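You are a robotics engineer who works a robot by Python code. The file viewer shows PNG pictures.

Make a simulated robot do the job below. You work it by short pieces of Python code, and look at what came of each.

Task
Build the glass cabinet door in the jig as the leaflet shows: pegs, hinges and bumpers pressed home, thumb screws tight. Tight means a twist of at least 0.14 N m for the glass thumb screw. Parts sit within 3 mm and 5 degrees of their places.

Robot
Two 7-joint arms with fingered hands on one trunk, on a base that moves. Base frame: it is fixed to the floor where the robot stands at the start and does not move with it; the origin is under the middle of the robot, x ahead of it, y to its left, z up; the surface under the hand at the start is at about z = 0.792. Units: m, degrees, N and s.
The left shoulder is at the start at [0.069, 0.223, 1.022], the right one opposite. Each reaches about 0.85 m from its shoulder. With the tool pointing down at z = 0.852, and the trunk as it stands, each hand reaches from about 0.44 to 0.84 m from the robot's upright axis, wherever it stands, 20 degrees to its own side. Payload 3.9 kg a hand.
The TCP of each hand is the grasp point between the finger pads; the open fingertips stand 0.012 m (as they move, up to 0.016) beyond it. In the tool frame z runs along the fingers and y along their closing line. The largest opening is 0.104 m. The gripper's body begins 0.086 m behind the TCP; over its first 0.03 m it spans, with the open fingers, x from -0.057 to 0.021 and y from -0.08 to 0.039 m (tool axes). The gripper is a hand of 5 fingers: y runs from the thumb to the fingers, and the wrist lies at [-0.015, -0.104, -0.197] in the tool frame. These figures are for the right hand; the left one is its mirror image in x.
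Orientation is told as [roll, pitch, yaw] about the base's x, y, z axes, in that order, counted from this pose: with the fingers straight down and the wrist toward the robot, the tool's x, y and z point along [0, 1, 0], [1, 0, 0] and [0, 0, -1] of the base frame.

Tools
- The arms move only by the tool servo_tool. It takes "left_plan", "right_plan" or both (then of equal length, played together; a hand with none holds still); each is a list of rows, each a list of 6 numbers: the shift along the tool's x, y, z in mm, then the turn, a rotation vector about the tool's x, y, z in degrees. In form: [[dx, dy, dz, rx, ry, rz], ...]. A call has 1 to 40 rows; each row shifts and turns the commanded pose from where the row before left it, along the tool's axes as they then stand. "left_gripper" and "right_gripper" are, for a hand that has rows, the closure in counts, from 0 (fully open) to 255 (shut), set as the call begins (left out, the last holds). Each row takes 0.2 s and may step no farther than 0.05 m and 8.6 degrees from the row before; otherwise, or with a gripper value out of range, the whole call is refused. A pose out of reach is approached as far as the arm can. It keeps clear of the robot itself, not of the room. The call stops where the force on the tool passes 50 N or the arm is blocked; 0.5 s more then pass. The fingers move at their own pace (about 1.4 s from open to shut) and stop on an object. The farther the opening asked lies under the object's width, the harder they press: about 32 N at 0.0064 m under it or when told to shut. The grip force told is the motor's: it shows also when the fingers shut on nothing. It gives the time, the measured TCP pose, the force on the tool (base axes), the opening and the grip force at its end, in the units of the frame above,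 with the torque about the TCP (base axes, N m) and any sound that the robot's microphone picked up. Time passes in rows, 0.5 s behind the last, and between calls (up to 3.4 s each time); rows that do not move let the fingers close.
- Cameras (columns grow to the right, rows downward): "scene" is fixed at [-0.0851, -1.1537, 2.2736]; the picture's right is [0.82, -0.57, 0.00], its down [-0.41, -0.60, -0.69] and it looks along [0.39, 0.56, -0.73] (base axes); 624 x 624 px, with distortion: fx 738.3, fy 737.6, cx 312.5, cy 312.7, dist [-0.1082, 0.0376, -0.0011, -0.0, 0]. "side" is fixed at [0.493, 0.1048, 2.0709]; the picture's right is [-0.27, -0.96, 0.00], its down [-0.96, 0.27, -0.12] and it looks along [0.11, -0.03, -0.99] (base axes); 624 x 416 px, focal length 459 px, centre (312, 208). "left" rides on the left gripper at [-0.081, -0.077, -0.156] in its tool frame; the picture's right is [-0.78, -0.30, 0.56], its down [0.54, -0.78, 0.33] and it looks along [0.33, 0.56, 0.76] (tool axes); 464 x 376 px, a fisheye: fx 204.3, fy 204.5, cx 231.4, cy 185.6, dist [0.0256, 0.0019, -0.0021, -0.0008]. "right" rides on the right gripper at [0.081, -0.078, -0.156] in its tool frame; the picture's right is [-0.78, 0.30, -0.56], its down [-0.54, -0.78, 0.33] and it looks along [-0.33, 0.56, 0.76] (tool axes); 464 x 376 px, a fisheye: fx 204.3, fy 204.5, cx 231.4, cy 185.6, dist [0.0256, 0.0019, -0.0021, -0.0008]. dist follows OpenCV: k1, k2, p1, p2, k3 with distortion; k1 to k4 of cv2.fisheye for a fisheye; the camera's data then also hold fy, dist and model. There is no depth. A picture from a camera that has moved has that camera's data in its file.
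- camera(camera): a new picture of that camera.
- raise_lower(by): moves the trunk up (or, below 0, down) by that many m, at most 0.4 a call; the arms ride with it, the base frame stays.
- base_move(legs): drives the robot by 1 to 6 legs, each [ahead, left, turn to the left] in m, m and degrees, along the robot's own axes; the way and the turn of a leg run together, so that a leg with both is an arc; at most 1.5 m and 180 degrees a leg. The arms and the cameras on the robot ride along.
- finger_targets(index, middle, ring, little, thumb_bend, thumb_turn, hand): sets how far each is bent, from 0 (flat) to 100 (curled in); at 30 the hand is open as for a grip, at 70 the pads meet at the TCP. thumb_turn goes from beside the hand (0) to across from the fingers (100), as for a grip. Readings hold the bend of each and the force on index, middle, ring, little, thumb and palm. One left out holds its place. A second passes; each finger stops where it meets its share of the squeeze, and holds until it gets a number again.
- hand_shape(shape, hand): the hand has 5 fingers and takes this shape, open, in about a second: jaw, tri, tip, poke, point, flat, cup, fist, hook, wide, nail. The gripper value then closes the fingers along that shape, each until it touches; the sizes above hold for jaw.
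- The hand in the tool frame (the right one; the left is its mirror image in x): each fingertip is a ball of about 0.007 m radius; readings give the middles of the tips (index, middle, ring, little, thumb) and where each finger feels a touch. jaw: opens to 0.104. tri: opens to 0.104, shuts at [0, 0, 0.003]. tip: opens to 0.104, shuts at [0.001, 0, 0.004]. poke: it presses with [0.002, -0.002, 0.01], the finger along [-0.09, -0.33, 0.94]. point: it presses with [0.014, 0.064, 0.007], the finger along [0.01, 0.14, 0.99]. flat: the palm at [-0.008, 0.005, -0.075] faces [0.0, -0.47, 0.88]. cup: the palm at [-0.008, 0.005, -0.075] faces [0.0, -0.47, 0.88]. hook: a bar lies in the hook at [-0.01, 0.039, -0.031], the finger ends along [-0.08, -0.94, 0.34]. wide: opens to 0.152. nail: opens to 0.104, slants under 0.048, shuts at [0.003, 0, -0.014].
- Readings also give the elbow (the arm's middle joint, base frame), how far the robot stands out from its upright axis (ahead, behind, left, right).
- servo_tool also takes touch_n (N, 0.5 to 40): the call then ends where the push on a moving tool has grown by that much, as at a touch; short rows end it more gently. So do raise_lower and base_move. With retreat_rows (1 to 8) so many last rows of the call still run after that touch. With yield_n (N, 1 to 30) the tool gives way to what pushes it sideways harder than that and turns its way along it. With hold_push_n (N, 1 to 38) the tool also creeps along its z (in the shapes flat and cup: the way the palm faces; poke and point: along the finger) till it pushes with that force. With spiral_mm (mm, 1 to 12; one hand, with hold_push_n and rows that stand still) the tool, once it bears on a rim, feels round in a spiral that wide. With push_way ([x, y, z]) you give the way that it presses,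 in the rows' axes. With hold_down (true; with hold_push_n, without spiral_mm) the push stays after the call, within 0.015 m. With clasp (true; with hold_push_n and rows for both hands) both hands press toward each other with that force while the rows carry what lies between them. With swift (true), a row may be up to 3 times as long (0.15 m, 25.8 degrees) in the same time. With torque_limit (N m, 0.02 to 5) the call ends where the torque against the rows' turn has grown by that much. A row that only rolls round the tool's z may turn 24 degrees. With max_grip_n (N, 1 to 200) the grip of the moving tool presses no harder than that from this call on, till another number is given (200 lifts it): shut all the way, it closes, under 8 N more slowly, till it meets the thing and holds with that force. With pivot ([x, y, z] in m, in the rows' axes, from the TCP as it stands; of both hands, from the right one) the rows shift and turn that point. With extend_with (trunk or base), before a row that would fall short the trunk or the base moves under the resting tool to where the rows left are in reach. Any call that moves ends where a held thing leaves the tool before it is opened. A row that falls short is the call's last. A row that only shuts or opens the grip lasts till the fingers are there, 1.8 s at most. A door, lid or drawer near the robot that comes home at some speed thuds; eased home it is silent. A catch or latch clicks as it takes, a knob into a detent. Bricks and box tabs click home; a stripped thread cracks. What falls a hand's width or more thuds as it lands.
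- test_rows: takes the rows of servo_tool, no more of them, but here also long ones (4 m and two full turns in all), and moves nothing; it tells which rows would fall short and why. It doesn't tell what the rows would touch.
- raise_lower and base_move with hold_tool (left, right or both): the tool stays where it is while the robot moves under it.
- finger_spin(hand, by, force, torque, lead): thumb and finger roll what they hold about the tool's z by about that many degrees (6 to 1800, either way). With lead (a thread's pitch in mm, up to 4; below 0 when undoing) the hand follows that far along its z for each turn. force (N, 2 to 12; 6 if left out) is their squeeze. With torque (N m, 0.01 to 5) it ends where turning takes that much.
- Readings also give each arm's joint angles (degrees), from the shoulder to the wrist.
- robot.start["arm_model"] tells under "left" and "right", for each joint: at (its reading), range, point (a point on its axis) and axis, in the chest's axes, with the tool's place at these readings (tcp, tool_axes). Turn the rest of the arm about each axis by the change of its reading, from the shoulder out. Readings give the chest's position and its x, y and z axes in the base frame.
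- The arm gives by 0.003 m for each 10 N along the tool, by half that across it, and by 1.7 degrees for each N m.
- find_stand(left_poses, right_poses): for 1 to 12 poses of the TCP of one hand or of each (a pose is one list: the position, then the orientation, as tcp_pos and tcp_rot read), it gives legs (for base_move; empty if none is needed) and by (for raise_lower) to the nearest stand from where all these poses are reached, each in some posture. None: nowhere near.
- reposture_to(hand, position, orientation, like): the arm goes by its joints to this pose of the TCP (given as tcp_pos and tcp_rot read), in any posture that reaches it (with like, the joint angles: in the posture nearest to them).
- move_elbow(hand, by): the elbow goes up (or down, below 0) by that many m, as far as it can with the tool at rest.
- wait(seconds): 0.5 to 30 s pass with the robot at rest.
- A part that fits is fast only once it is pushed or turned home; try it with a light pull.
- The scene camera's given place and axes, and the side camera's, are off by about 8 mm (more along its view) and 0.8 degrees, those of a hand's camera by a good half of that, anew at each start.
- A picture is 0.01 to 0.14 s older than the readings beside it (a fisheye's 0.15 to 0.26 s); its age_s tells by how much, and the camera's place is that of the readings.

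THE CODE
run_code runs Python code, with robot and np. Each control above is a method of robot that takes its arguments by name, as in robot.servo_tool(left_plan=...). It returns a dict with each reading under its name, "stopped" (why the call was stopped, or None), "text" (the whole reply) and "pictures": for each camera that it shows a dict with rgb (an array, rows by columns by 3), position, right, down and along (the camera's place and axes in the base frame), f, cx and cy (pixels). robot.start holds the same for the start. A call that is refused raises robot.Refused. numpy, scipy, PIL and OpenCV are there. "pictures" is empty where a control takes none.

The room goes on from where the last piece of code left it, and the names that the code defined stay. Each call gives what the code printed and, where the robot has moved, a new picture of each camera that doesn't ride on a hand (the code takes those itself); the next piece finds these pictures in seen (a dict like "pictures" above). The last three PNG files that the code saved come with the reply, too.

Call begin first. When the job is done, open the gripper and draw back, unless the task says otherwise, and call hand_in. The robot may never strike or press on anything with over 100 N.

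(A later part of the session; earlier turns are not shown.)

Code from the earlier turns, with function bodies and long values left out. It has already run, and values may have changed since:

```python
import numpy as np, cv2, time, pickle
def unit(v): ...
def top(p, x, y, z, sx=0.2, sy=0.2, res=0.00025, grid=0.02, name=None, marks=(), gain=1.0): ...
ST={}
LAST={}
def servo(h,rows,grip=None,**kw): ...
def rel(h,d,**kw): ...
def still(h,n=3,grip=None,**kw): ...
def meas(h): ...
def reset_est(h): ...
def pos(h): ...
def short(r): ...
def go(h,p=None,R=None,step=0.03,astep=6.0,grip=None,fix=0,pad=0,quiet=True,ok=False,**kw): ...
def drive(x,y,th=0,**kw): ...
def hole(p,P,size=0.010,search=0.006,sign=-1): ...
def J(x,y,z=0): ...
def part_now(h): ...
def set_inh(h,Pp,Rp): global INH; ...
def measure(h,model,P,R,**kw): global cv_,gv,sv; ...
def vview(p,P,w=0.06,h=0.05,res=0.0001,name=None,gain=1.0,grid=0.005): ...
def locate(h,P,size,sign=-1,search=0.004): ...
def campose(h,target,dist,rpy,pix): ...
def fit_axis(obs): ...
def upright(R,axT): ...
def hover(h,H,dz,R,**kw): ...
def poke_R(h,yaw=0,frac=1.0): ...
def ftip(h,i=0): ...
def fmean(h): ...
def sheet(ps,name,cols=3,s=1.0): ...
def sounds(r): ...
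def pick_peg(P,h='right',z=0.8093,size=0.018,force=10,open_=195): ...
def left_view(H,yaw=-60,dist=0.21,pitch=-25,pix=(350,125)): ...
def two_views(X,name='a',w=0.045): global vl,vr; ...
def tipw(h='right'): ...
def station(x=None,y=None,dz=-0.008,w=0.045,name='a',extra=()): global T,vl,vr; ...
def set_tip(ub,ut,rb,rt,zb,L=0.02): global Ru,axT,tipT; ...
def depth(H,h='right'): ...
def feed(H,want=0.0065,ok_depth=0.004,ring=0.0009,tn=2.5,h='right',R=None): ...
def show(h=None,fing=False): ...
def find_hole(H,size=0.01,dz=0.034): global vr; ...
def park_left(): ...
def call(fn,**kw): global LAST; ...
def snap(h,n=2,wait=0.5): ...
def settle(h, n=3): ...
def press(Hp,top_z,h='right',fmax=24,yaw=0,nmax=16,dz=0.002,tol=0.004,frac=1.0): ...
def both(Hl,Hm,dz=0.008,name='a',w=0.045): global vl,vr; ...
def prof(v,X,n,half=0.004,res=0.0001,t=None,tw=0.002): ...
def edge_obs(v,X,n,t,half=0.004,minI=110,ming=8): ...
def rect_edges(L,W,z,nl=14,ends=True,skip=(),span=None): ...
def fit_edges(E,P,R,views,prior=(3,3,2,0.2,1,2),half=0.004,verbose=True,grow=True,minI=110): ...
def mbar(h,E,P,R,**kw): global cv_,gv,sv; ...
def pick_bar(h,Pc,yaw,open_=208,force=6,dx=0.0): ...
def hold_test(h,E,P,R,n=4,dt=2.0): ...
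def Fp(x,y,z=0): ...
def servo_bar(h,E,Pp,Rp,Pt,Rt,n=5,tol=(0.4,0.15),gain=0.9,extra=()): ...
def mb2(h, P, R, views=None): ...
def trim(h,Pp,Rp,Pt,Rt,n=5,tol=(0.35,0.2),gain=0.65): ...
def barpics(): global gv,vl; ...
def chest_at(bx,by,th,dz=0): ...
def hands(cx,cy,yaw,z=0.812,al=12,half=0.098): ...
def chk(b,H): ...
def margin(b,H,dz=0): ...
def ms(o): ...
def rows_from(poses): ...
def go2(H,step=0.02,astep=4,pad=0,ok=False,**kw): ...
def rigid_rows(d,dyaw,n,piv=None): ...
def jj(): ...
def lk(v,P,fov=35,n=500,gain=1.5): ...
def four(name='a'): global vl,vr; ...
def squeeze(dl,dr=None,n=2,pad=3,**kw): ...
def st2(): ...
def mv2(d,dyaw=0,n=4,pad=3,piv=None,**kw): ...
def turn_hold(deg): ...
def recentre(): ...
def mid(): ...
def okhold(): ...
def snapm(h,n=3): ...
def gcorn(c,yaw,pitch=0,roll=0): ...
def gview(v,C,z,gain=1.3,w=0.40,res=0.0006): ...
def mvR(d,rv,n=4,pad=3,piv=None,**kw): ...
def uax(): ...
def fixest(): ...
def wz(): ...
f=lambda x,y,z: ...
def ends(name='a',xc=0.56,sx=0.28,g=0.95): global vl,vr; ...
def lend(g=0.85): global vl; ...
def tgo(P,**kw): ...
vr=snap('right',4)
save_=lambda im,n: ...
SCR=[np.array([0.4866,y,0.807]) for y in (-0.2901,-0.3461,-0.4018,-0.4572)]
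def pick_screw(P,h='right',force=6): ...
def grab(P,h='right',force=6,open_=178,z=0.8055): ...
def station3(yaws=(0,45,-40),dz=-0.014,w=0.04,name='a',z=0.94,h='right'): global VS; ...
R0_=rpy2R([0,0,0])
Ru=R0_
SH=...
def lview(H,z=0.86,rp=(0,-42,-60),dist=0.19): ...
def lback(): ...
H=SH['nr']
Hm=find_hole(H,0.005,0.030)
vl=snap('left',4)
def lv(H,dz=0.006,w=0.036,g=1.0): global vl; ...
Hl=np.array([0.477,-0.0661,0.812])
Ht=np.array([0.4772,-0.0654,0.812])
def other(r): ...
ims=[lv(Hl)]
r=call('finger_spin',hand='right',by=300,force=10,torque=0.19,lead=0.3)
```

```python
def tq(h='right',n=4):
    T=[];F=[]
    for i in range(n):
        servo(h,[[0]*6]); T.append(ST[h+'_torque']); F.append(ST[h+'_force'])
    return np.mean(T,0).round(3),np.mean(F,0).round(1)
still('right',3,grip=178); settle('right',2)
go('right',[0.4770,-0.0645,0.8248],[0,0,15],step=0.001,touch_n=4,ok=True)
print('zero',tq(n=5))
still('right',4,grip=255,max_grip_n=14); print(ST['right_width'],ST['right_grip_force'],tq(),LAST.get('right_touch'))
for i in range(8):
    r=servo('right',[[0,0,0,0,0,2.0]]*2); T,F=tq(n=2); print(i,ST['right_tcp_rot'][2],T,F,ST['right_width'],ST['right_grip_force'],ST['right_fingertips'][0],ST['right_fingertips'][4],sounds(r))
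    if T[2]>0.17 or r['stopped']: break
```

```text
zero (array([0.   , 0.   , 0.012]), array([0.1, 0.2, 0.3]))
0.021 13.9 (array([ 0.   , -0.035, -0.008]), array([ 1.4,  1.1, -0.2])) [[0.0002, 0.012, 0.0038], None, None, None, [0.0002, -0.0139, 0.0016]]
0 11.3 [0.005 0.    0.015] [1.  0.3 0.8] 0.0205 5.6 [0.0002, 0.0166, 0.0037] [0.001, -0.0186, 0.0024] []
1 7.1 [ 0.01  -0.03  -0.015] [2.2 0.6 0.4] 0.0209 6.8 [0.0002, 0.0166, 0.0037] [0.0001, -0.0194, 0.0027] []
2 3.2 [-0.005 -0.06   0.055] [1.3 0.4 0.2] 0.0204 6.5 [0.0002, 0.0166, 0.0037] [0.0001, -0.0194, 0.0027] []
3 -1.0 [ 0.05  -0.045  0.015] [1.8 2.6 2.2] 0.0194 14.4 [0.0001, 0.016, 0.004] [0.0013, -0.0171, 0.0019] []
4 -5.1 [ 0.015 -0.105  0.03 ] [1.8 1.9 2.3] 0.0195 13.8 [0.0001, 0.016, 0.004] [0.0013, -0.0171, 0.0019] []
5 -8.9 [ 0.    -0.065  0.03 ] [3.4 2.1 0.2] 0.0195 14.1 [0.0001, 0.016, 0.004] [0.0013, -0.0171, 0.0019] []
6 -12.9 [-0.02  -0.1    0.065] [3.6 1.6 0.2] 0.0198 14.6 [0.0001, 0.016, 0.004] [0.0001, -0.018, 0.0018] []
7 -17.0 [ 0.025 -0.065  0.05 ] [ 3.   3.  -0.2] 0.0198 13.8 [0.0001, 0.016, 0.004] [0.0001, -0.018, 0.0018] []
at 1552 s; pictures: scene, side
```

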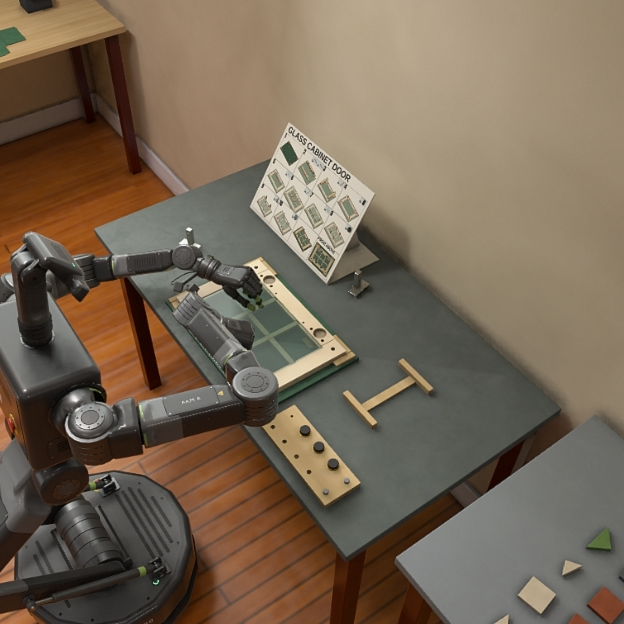

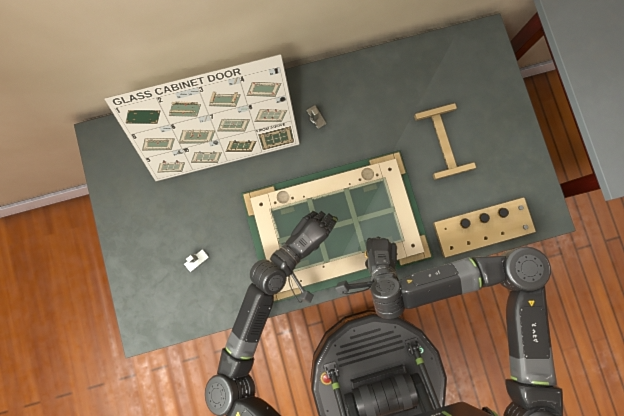

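```python
still('right',4,grip=178); settle('right',2)
go('right',[0.4776,-0.0640,0.8250],[0,0,0],step=0.001,touch_n=4,ok=True)
ims=[lv(Hl)]
r=call('finger_spin',hand='right',by=200,force=12,torque=0.19,lead=0.3)
print(other(r)); show('right',True)
ims.append(lv(Hl)); sheet(ims,'a',2,1.5)
```

```text
{'stopped': None, 'time': 1570.7, 'fingers rolled': 202.0, 'strokes': 5}
right p=[0.4778, -0.0646, 0.8246] r=[0.0, 0.1, 0.0] F=[-0.7, -0.6, 0.0] T=[-0.01, 0.04, 0.01] w=0.0285 g=0.0
   ff=[0.1, 0.0, 0.0, 0.1, 0.3, 0.0] tips=[[0.0055, 0.0198, 0.0038], [-0.0078, -0.0023, -0.052], [-0.0248, -0.0058, -0.0593], [-0.0363, -0.0073, -0.0649], [-0.0049, -0.022, 0.0028]] touch=[None, None, None, None, [-0.002, -0.0254, 0.0126]]
    fingers rolled : 202.0
    strokes : 5
at 1571 s; pictures: scene, side, a.png
```

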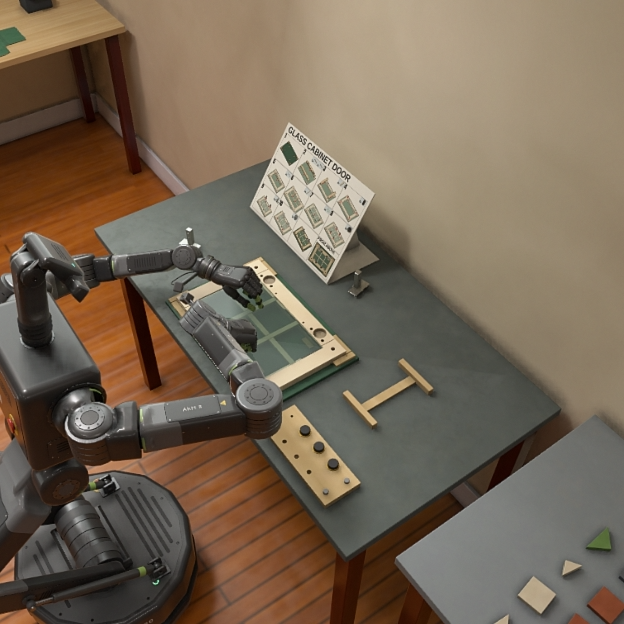

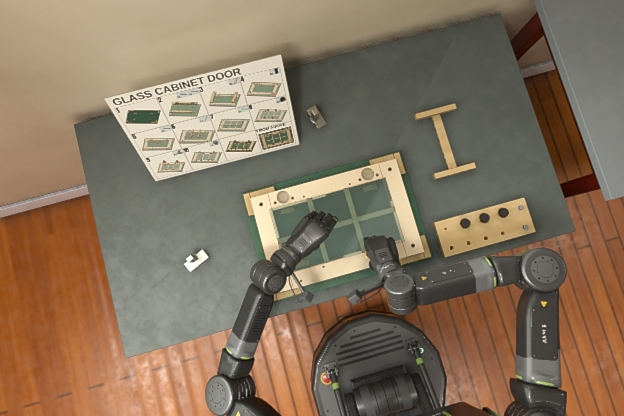

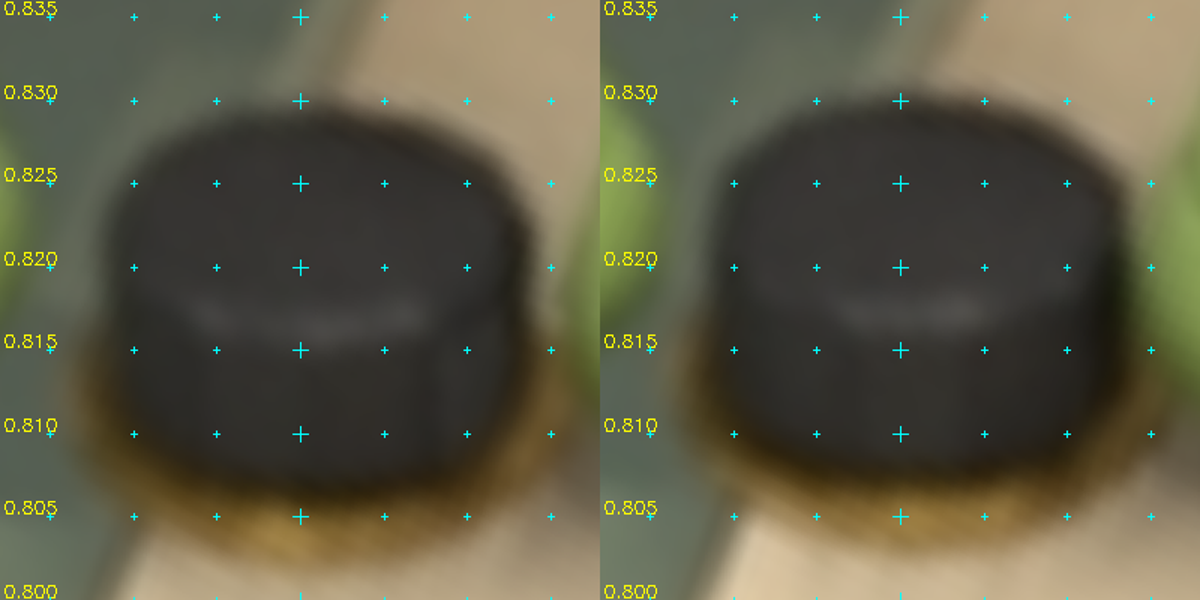

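```python
lback()
def wrist(C,z,y0=30,y1=-30,grip=18,step=5,tmax=0.18,h='right',open_=178,n=2,quiet=False):
    still(h,3,grip=open_); settle(h,2)
    go(h,[C[0],C[1],z],[0,0,y0],step=0.002,touch_n=5,ok=True)
    still(h,4,grip=255,max_grip_n=grip); T,F=tq(h,2); print('grip',ST[h+'_width'],ST[h+'_grip_force'],T,F,LAST.get(h+'_touch'))
    log=[]
    for i in range(int((y0-y1)/step)):
        r=servo(h,[[0,0,0,0,0,step/2]]*2); T,F=tq(h,n); log.append(T[2])
        if not quiet: print(' ',ST[h+'_tcp_rot'][2],'Tz',T[2],F,'w',ST[h+'_width'],ST[h+'_grip_force'],'tips x',ST[h+'_fingertips'][0][0],ST[h+'_fingertips'][4][0],sounds(r))
        if T[2]>tmax or r['stopped'] or short(r) or sounds(r): break
    return log
log=wrist([0.4776,-0.0640],0.8248,40,-20)
```

```text
grip 0.0201 18.3 [-0.01  -0.025 -0.03 ] [-0.1 -0.9  0.4] [[0.0016, 0.0105, 0.0043], None, None, None, [-0.0002, -0.0136, 0.0031]]
  34.9 Tz 0.02 [-1.6 -0.4  0.7] w 0.0201 18.2 tips x 0.0009 -0.0014 []
  30.2 Tz 0.04 [ 2.1 -1.2  0. ] w 0.0201 17.8 tips x 0.0009 0.0001 []
  25.1 Tz 0.02 [ 0.6 -2.8 -0.4] w 0.0201 17.5 tips x 0.0006 0.0001 []
  20.1 Tz 0.045 [ 0.3 -3.7 -0.6] w 0.0197 18.4 tips x 0.0006 0.0005 []
  14.9 Tz 0.015 [ 1.4 -1.5 -0.4] w 0.0196 17.6 tips x -0.0002 0.0 []
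  10.1 Tz 0.04 [ 1.5 -1.6  0.2] w 0.0196 18.3 tips x -0.0002 0.0 []
  5.1 Tz 0.005 [ 2.  -1.5  0. ] w 0.0196 18.4 tips x -0.0002 0.0 []
  0.0 Tz 0.035 [ 2.7 -1.5  0. ] w 0.0196 17.8 tips x -0.0002 0.0 []
  -4.9 Tz 0.025 [ 1.  -0.5  0.1] w 0.0193 18.1 tips x -0.0002 0.0 []
  -9.6 Tz 0.025 [ 2.1 -1.5  0. ] w 0.0193 17.8 tips x -0.0002 -0.0014 []
  -14.7 Tz -0.005 [-0.2 -0.7  0.5] w 0.0193 18.1 tips x -0.0002 -0.0014 []
  -19.9 Tz 0.05 [-1.2 -1.2 -0. ] w 0.0193 17.5 tips x -0.0002 0.0003 []
at 1595 s; pictures: scene, side
```

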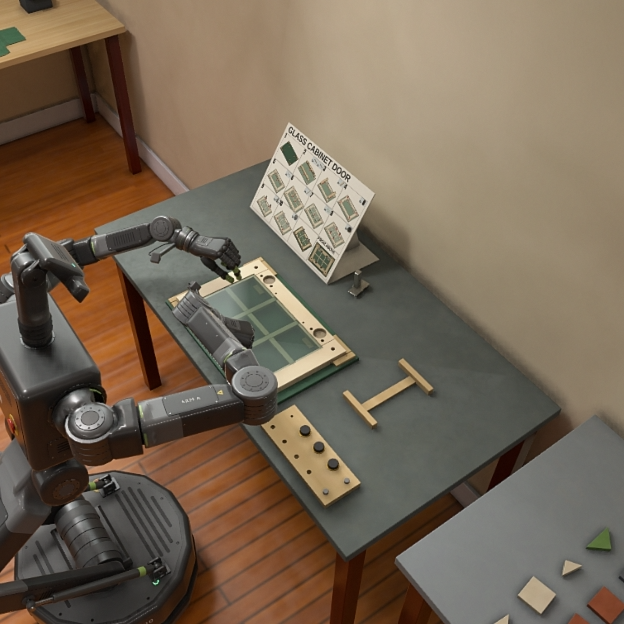

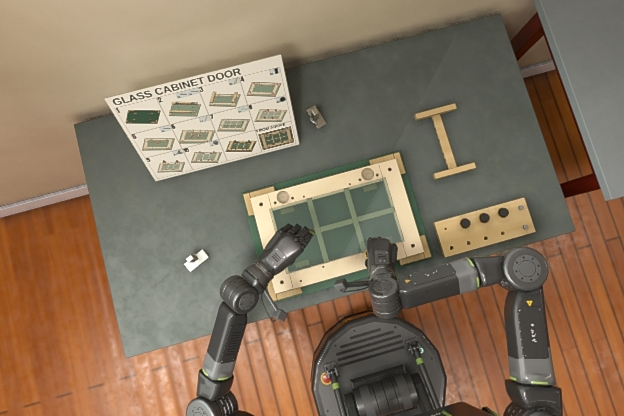

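```python
still('right',3); print(fmean('right'),meas('right')[0])
for i in range(4):
    rel('right',[0,0,0.0008],step=0.0004,pad=3); print(fmean('right'),meas('right')[0],LAST.get('right_touch'))
    if fmean('right')[2]<-3.5: break
```

```text
[-1.18 -1.26  0.51] [ 0.4786 -0.0654  0.8253]
[ 0.22 -1.84  0.27] [ 0.4784 -0.0654  0.8256] [[0.0002, 0.0122, 0.0037], None, None, None, [0.0008, -0.0133, 0.0028]]
[ 0.46 -3.19 -1.55] [ 0.4784 -0.0652  0.8258] [[0.0008, 0.0109, 0.0044], None, None, None, [0.0001, -0.013, 0.0024]]
[ 0.76 -3.61 -3.63] [ 0.4784 -0.0652  0.826 ] [[0.0003, 0.0122, 0.0034], None, None, None, [0.0002, -0.0129, 0.0038]]
at 1599 s; pictures: scene, side
```

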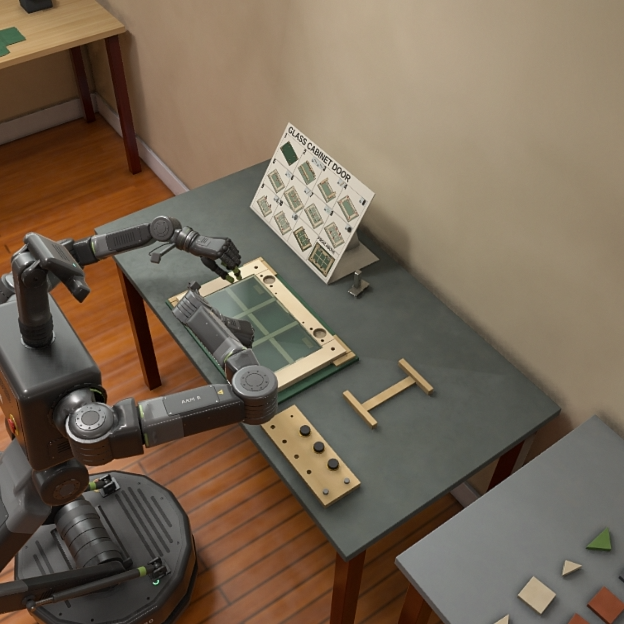

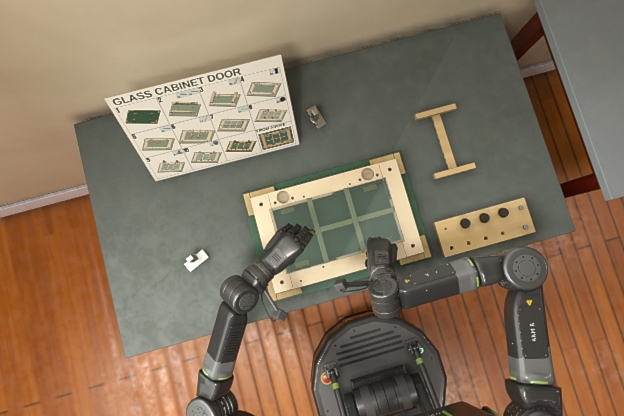

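```python
rel('right',[0,-0.001,-0.0016],step=0.0004,pad=3); print(fmean('right'),meas('right')[0])
def null(h='right',k=0.0004,n=4,tol=0.6):
    for i in range(n):
        F=fmean(h)
        if np.abs(F[:2]).max()<tol: break
        rel(h,[F[0]*k,F[1]*k,0],step=0.0005,pad=3); print('  null',fmean(h),meas(h)[0])
null()
for i in range(3):
    rel('right',[0,0,0.0008],step=0.0004,pad=3); print(fmean('right'),meas('right')[0]); null(n=2)
    if fmean('right')[2]<-3.0: break
```

```text
[ 0.06 -1.38 -0.79] [ 0.4783 -0.0655  0.8258]
  null [ 0.04  0.76 -0.16] [ 0.4759 -0.0656  0.8251]
  null [ 0.62  1.47 -2.15] [ 0.4759 -0.0657  0.8251]
  null [-1.13  1.01 -2.57] [ 0.4761 -0.0657  0.8252]
  null [ 0.65 -0.82 -0.87] [ 0.4759 -0.0653  0.825 ]
[-0.71 -1.5  -1.96] [ 0.4766 -0.0634  0.8257]
  null [ 1.72 -0.45 -3.25] [ 0.4763 -0.0637  0.8258]
  null [-0.52  0.3  -2.86] [ 0.4765 -0.0637  0.8258]
[-0.9  -0.01 -4.24] [ 0.4763 -0.0655  0.8272]
  null [-0.69 -0.81 -3.48] [ 0.4763 -0.0655  0.8272]
  null [ 0.46  0.91 -3.8 ] [ 0.476  -0.066   0.8269]
at 1611 s; pictures: scene, side
```

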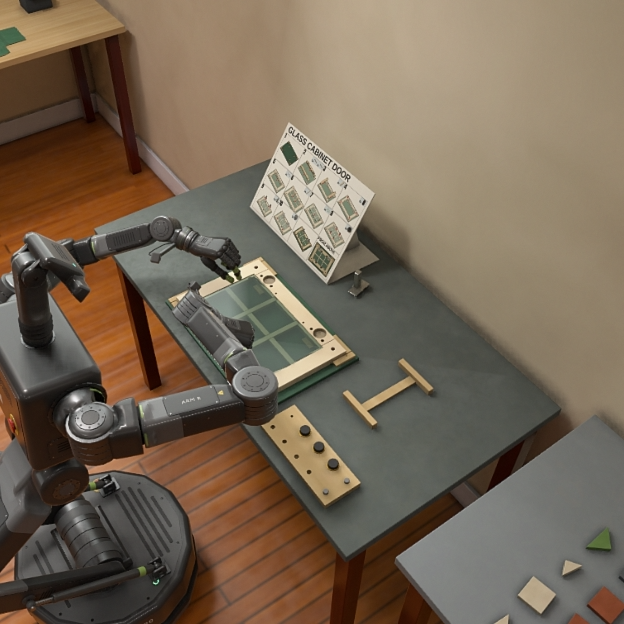

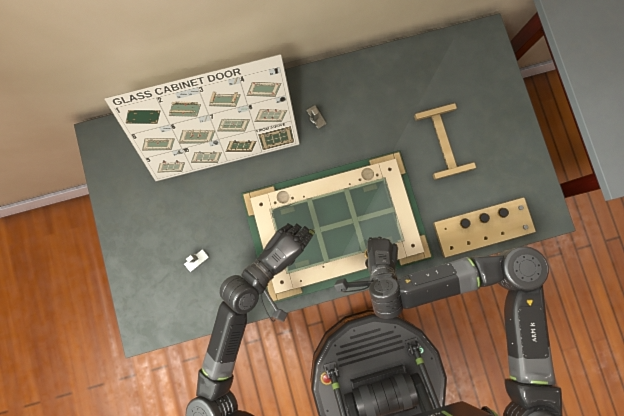

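```python
rel('right',[0,0,-0.0018],step=0.0005,pad=2); print(fmean('right'))
def stroke(C,z,y0=55,y1=-25,grip=18,tl=0.13,h='right',open_=178,dstep=3.0):
    still(h,2,grip=open_); reset_est(h)
    go(h,[C[0],C[1],z+0.001],[0,0,y0],step=0.002,astep=12); go(h,[C[0],C[1],z],[0,0,y0],step=0.001)
    still(h,3,grip=255,max_grip_n=grip); F0=fmean(h); w=ST[h+'_width']
    n=int(round((y0-y1)/dstep))
    r=servo(h,[[0,0,0,0,0,dstep]]*n,torque_limit=tl); st=r['stopped']; s=sounds(r)
    T,F=tq(h,3); print('stroke w',w,ST[h+'_width'],'F0',F0,'yaw',ST[h+'_tcp_rot'][2],'Tz',T[2],'F',F,s,(st or '')[:90])
    return T[2],st
C=[0.4768,-0.0653]
for i in range(5):
    t,st=stroke(C,0.8247)
    if st or t>0.08: break
```

```text
[-0.44  0.75 -1.59]
stroke w 0.019 0.0181 F0 [-0.07 -0.2   0.15] yaw -26.2 Tz 0.033 F [ 1.5 -1.5 -0.2] [] 
stroke w 0.0221 0.0203 F0 [0.65 0.   0.02] yaw 0.2 Tz 0.11 F [-0.9 -2.1 -0.2] [] stopped in row 19 (right hand): the torque grew by the amount asked; the commanded pose is
at 1637 s; pictures: scene, side
```

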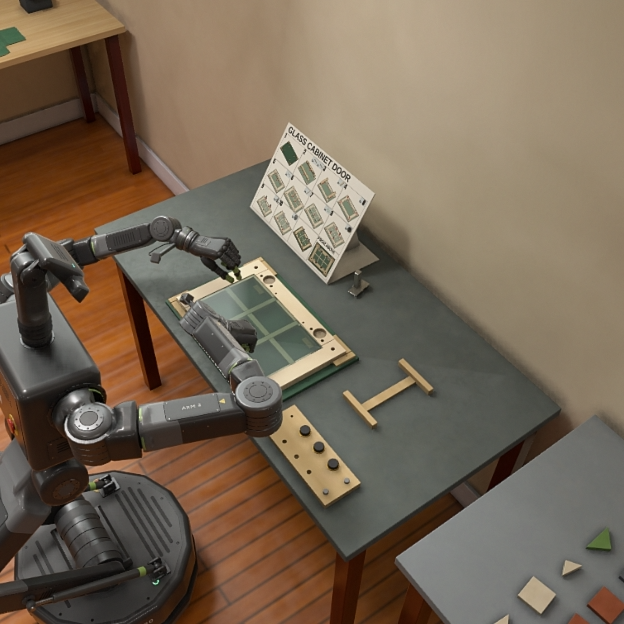

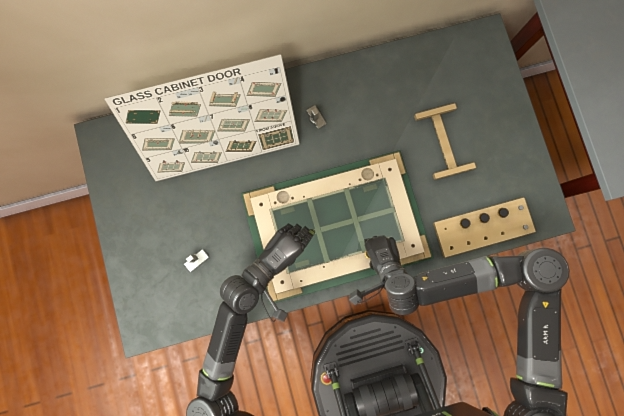

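```python
def finish(h='right',target=0.195,step=3.0,nmax=9):
    for i in range(nmax):
        r=servo(h,[[0,0,0,0,0,step/2]]*2); s=sounds(r); T,F=tq(h,4)
        print(' ',ST[h+'_tcp_rot'][2],'Tz',T[2],F,'w',ST[h+'_width'],ST[h+'_grip_force'],'tips x',ST[h+'_fingertips'][0][0],ST[h+'_fingertips'][4][0],s)
        if T[2]>target or r['stopped'] or short(r) or s: break
    return T[2]
finish()
```

```text
-2.9 Tz 0.153 [ 1.6 -1.8  0.2] w 0.0202 17.8 tips x 0.0013 0.0007 []
  -5.8 Tz 0.188 [ 1.  -2.2 -0.5] w 0.0202 18.3 tips x 0.0013 0.0007 []
  -8.8 Tz 0.208 [ 0.  -3.1  0.3] w 0.0202 18.1 tips x 0.0013 0.0007 []
at 1643 s; pictures: scene, side
```

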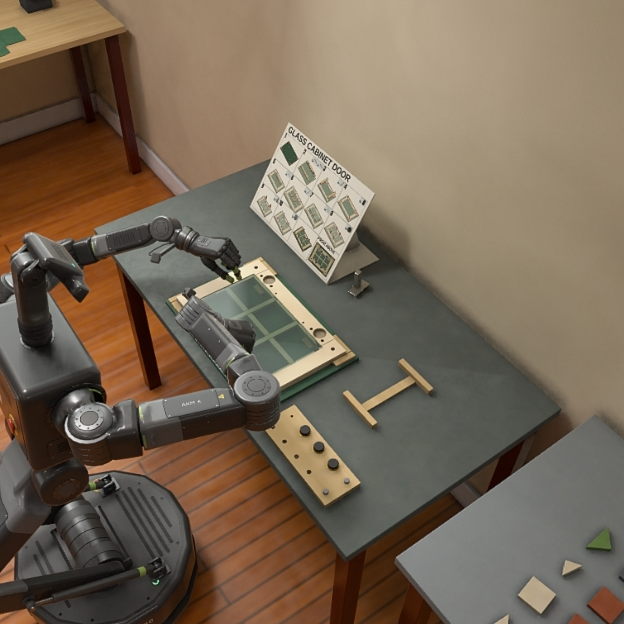

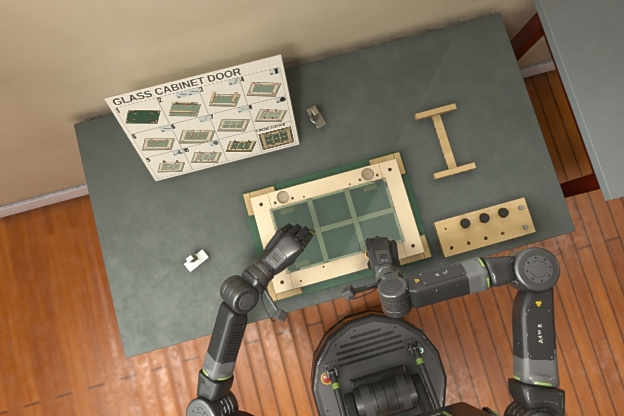

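```python
print(tq(n=4))
still('right',3,grip=170); print('zero',tq(n=5)); reset_est('right')
rel('right',[0,0,0.05],step=0.01)
go('right',[0.49,-0.20,0.89],[0,0,0])
v,im=pick_screw(SCR[1]); save_(im,'a'); print(pos('right'))
```

```text
(array([-0.008, -0.038,  0.198]), array([ 0.6, -2.3,  0.7]))
zero (array([ 0.016,  0.006, -0.012]), array([-0.2,  0.2, -0.1]))
[ 0.4865 -0.3474  0.8386]
at 1655 s; pictures: scene, side, a.png
```

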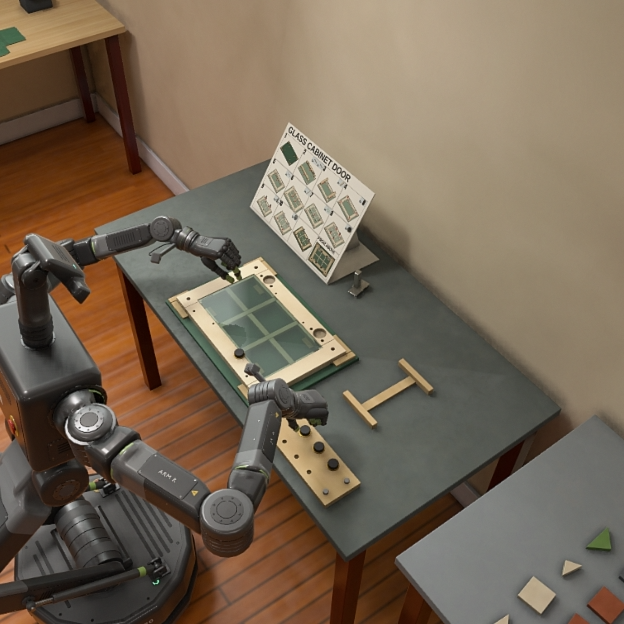

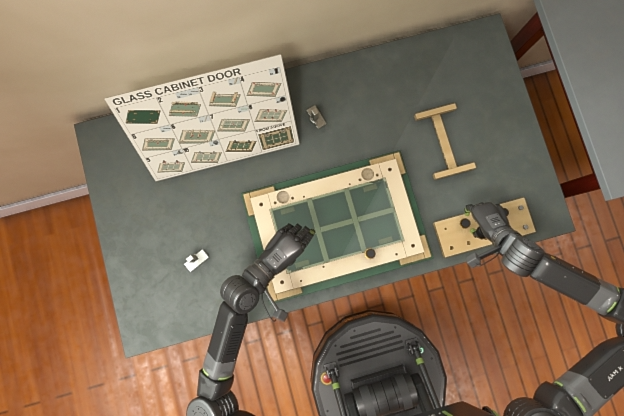

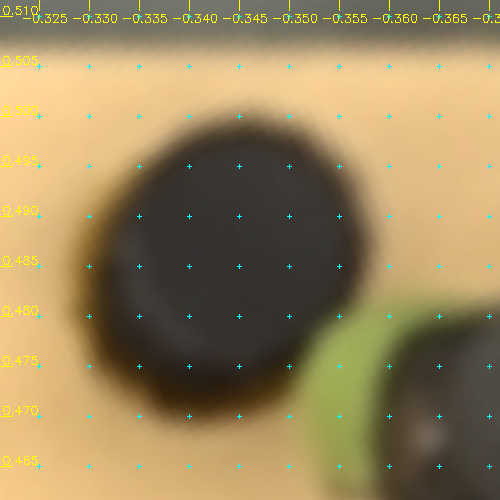

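```python
grab([0.4870,-0.3456])
station3(yaws=(0,-40,30)); print(ST['right_width'],ST['right_grip_force'],LAST.get('right_touch'))
```

```text
right p=[0.4862, -0.346, 0.8079] r=[-0.3, 0.4, -0.1] F=[0.0, 0.5, -0.3] T=[-0.02, 0.02, 0.04] w=0.0297 g=0.2
   STOPPED: stopped in row 20 (right hand): the force on the tool changed by as much as was asked; the commanded pose now 
down [ 0.487  -0.3457  0.8079] [ 0.4863 -0.3456  0.8081] [ 0.22 -0.04  1.02] [None, None, None, None, [0.0031, -0.0267, 0.0115]]
w 0.0249 2.8 [ 0.25 -0.18  1.3 ] [0.0, 0.0178, 0.0037] [-0.0004, -0.0186, 0.0036] [[0.0001, 0.0152, 0.0061], None, None, None, [-0.0016, -0.0129, 0.0039]]
w 0.0248 3.3 [0.0, 0.0178, 0.0037] [-0.0002, -0.0187, 0.0016] [[-0.0021, 0.0129, 0.0039], None, None, None, [-0.0017, -0.0133, 0.0031]]
0.0248 3.1 [[-0.0014, 0.013, 0.004], None, None, None, [-0.0006, -0.0123, 0.0032]]
at 1684 s; pictures: scene, side, a.png
```

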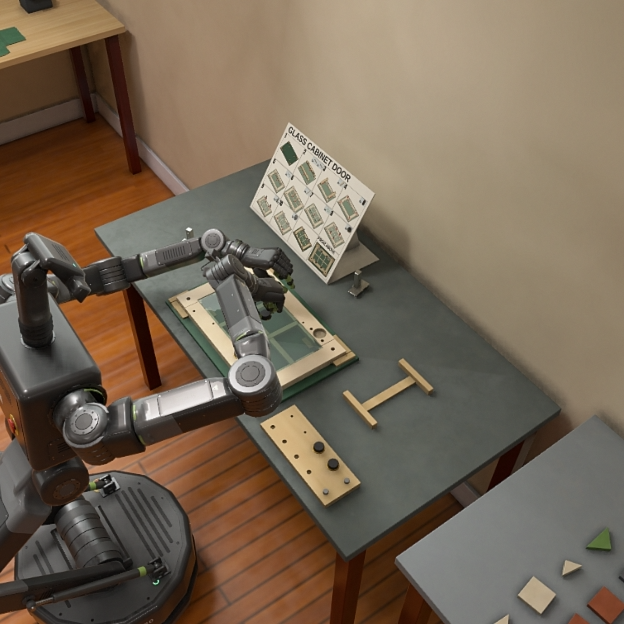

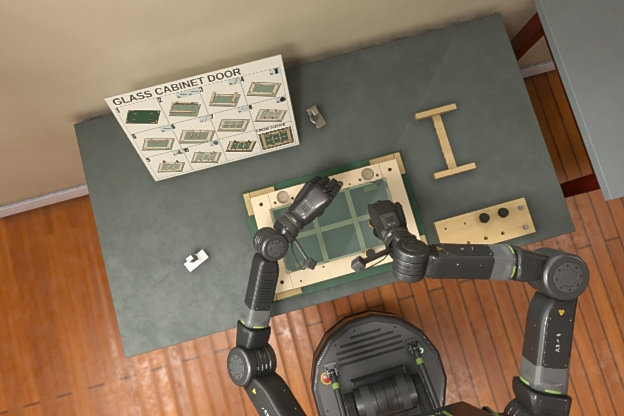

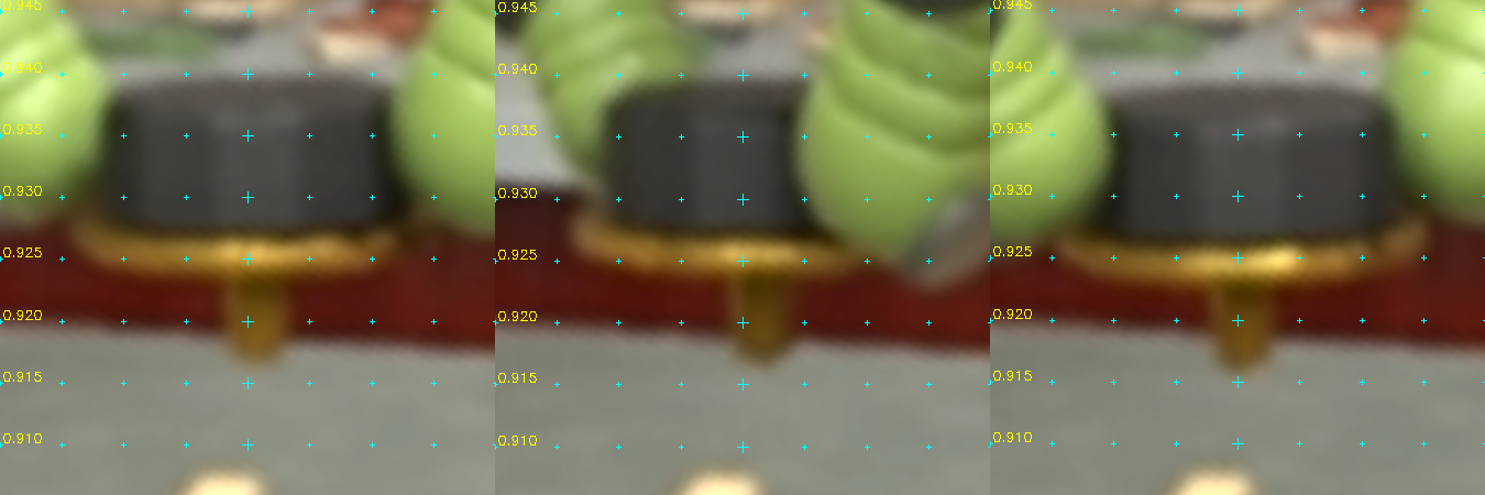

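```python
tipT=R0_.T@np.array([0.0002,-0.0011,-0.0237])
def aim(key,rp=(0,-42,-60)):
    global H,Hm,Hl
    lback(); H=SH[key]
    P,c,D=campose('left',H,0.19,list(rp),(350,130))
    go('left',[min(P[0],pos('left')[0]),max(P[1]+0.10,pos('left')[1]),0.97],list(rp))
    Hm=find_hole(H,0.005,0.030)
    lview(H,rp=rp)
    v=snap('left',4); Hl=hole(v,H,0.005,0.005); print('left sees hole',Hl)
    ims=[top(vr,H[0],H[1],0.812,0.04,0.04,res=0.0001,grid=0.005)]
    hover('right',H,0.010,Ru,step=0.005); hover('right',H,0.003,Ru,step=0.001,touch_n=2)
    ims.append(lv(Hl if Hl is not None else H)); sheet(ims,'a',2,1.5)
    d=H-vl['position']; d[2]=0; print('U',np.cross(unit(d),[0,0,1]),'tip',tipw('right'))
aim('fl',(0,-42,-52))
```

```text
hole [0.6767 0.0665 0.812 ] prior [0.6759 0.0673 0.812 ]
left p=[0.7637, 0.1877, 0.971] r=[-0.1, -42.3, -51.9] F=[-0.5, 0.1, 0.1] T=[-0.02, 0.02, 0.0] w=0.0151 g=0.0
    left hand out of reach, approached as far as the arm can : row 6 (row 6: the arm is stretched; short by 0.007 m and 0.0 degrees)
Traceback (most recent call last):
  File "code164", line 15, in <module>
    aim('fl',(0,-42,-52))
    ~~~^^^^^^^^^^^^^^^^^^
  File "code164", line 9, in aim
    lview(H,rp=rp)
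    ~~~~~^^^^^^^^^
  File "code150", line 8, in lview
    go('left',[P[0],P[1]+0.02,max(pos('left')[2],0.90)],list(rp),grip=215); go('left',P,list(rp),step=0.015,touch_n=4); print('left elbow',ST['left_elbow'])
    ~~^^^^^^^^^^^^^^^^^^^^^^^^^^^^^^^^^^^^^^^^^^^^^^^^^^^^^^^^^^^^^^^^^^^^
  File "code21", line 12, in go
    if (r['stopped'] or short(r)) and not ok: raise Halt('halted')
                                              ^^^^^^^^^^^^^^^^^^^^
Halt: halted
at 1694 s; pictures: scene, side
```

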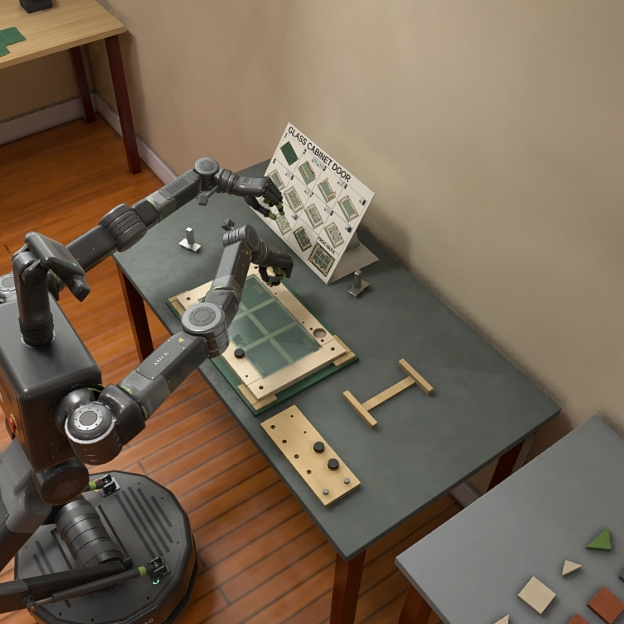

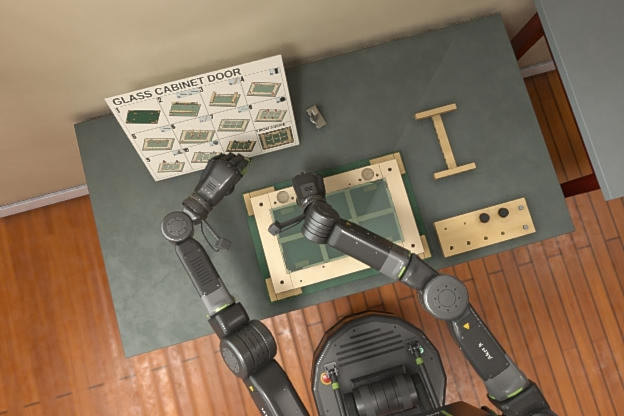

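```python
go('left',[0.60,0.20,0.98],None); go('right',[0.55,-0.06,0.92],[0,0,0])
drive(0.09,0.02)
aim('fl',(0,-42,-52))
```

```text
base [0.0866 0.0259 0.7   ] [0.111, 0.0245, 1.0611] None
hole [0.6763 0.0664 0.812 ] prior [0.6759 0.0673 0.812 ]
left elbow [0.3596, 0.4196, 0.8871]
left sees hole [0.676  0.0655 0.812 ]
U [-0.9333 -0.3592  0.    ] tip [0.6755 0.0671 0.8151]
at 1716 s; pictures: scene, side, a.png
```

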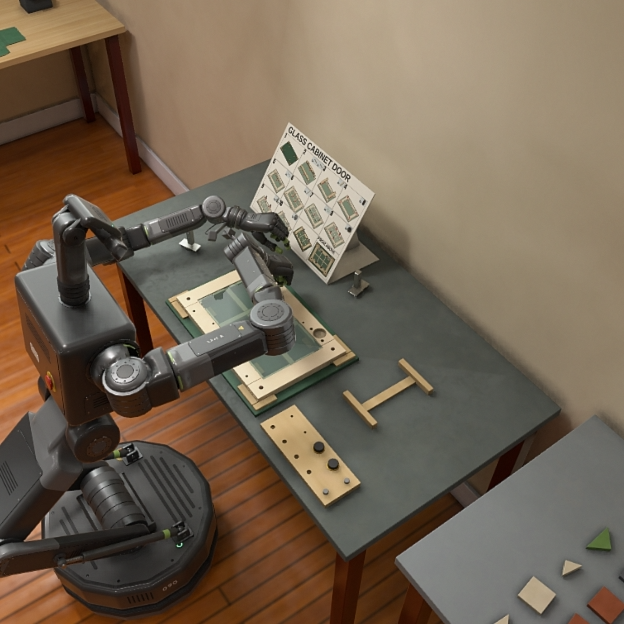

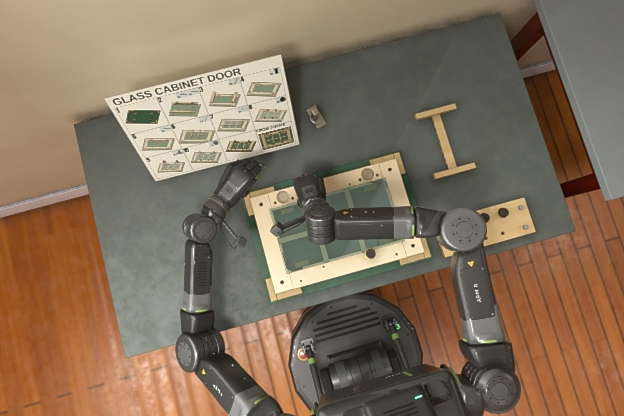

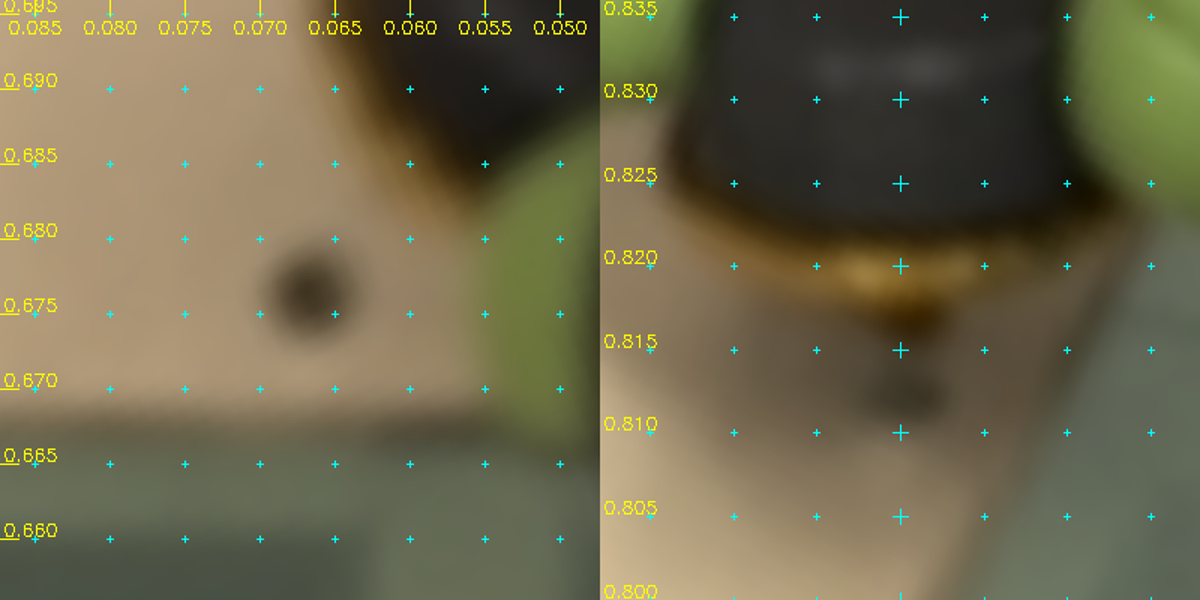

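```python
def feed_screw(Ht):
    hover('right',Ht,0.002,Ru,step=0.0006)
    r=hover('right',Ht,-0.0105,Ru,step=0.0005,touch_n=1.8,ok=True); still('right',3); d=depth(Ht,'right'); print('depth',round(d,4),fmean('right'),ST['right_width'],sounds(r),meas('right')[0])
    return d
Ht=np.array([0.6761,0.0668,0.812]); d=feed_screw(Ht)
save_(lv(Hl),'a')
```

```text
right p=[0.676, 0.068, 0.8276] r=[0.2, -0.1, 0.0] F=[0.0, 0.7, -0.9] T=[-0.01, 0.01, -0.01] w=0.0218 g=2.8
   STOPPED: stopped in row 18 (right hand): the force on the tool changed by as much as was asked; the commanded pose now 
depth 0.0081 [-1.18  1.01 -1.17] 0.0218 [] [0.6761 0.068  0.8276]
at 1722 s; pictures: scene, side, a.png
```

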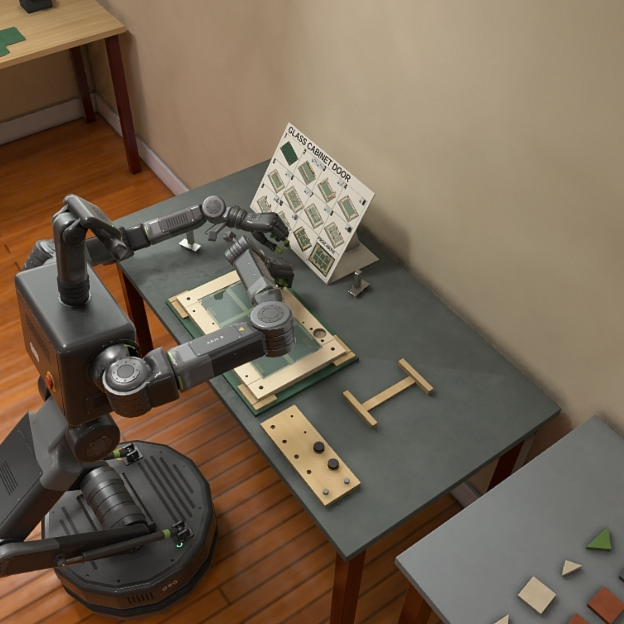

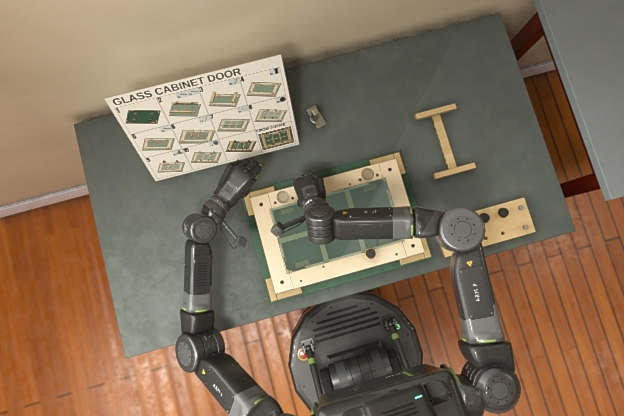

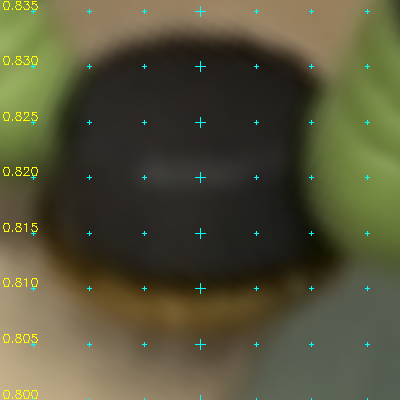

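```python
ims=[lv(Hl)]
for by,lead in ((180,2.0),(180,2.0)):
    r=call('finger_spin',hand='right',by=by,force=6,torque=0.10,lead=lead); print(other(r),meas('right')[0],ST['right_force'])
    ims.append(lv(Hl))
sheet(ims,'a',3,1.2)
```

```text
{'stopped': None, 'time': 1733.6, 'fingers rolled': 178.0, 'strokes': 5} [0.6765 0.0677 0.827 ] [-0.6, 0.0, -0.1]
{'stopped': None, 'time': 1749.2, 'fingers rolled': 182.0, 'strokes': 6} [0.6773 0.0677 0.8261] [-0.4, -0.5, -0.4]
at 1750 s; pictures: scene, side, a.png
```

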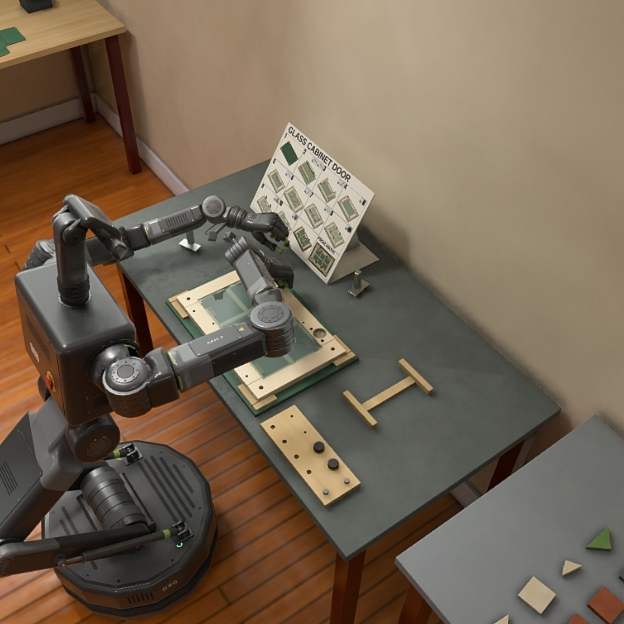

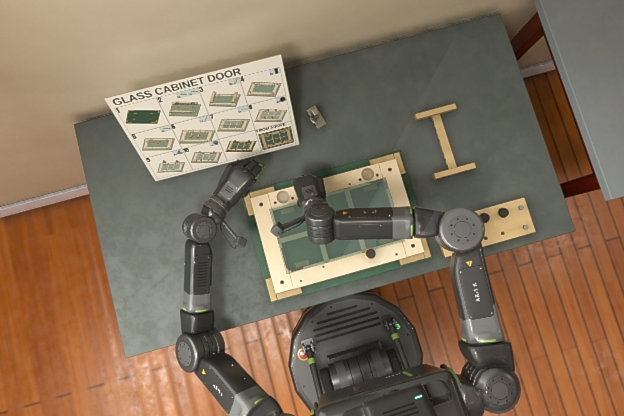

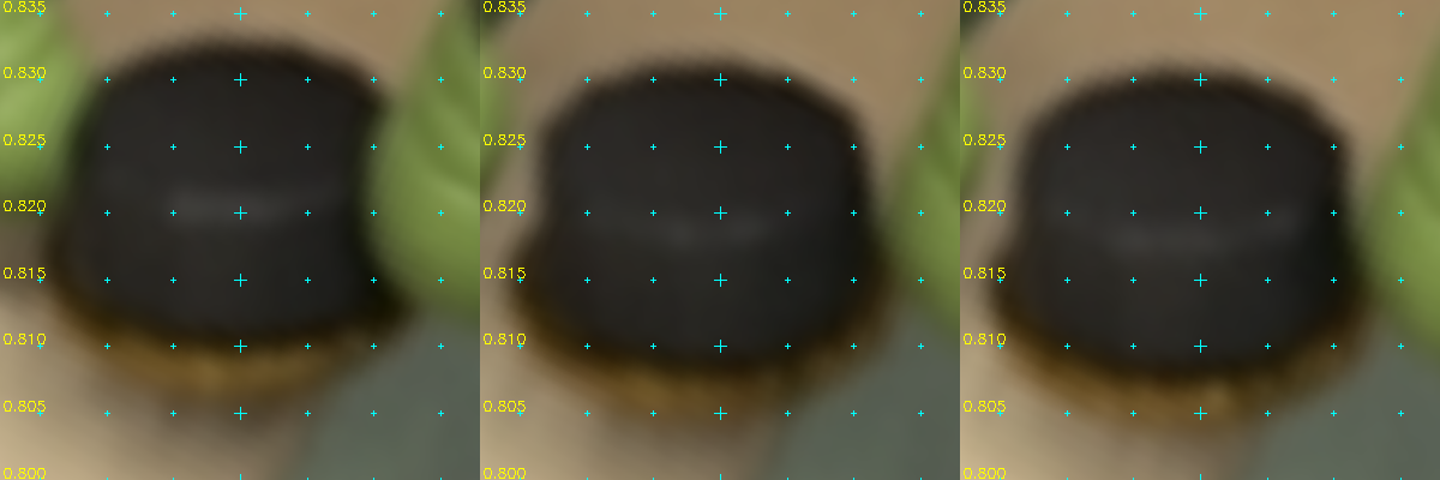

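```python
r=call('finger_spin',hand='right',by=900,force=8,torque=0.10,lead=0.5); print(other(r),meas('right')[0],ST['right_force'])
save_(lv(Hl),'a')
```

```text
{'stopped': 'the twist at the wrist rose to the torque asked for', 'time': 1804.8, 'fingers rolled': 772.0, 'strokes': 20} [0.6777 0.0683 0.8251] [0.5, 0.6, 1.2]
at 1805 s; pictures: scene, side, a.png
```

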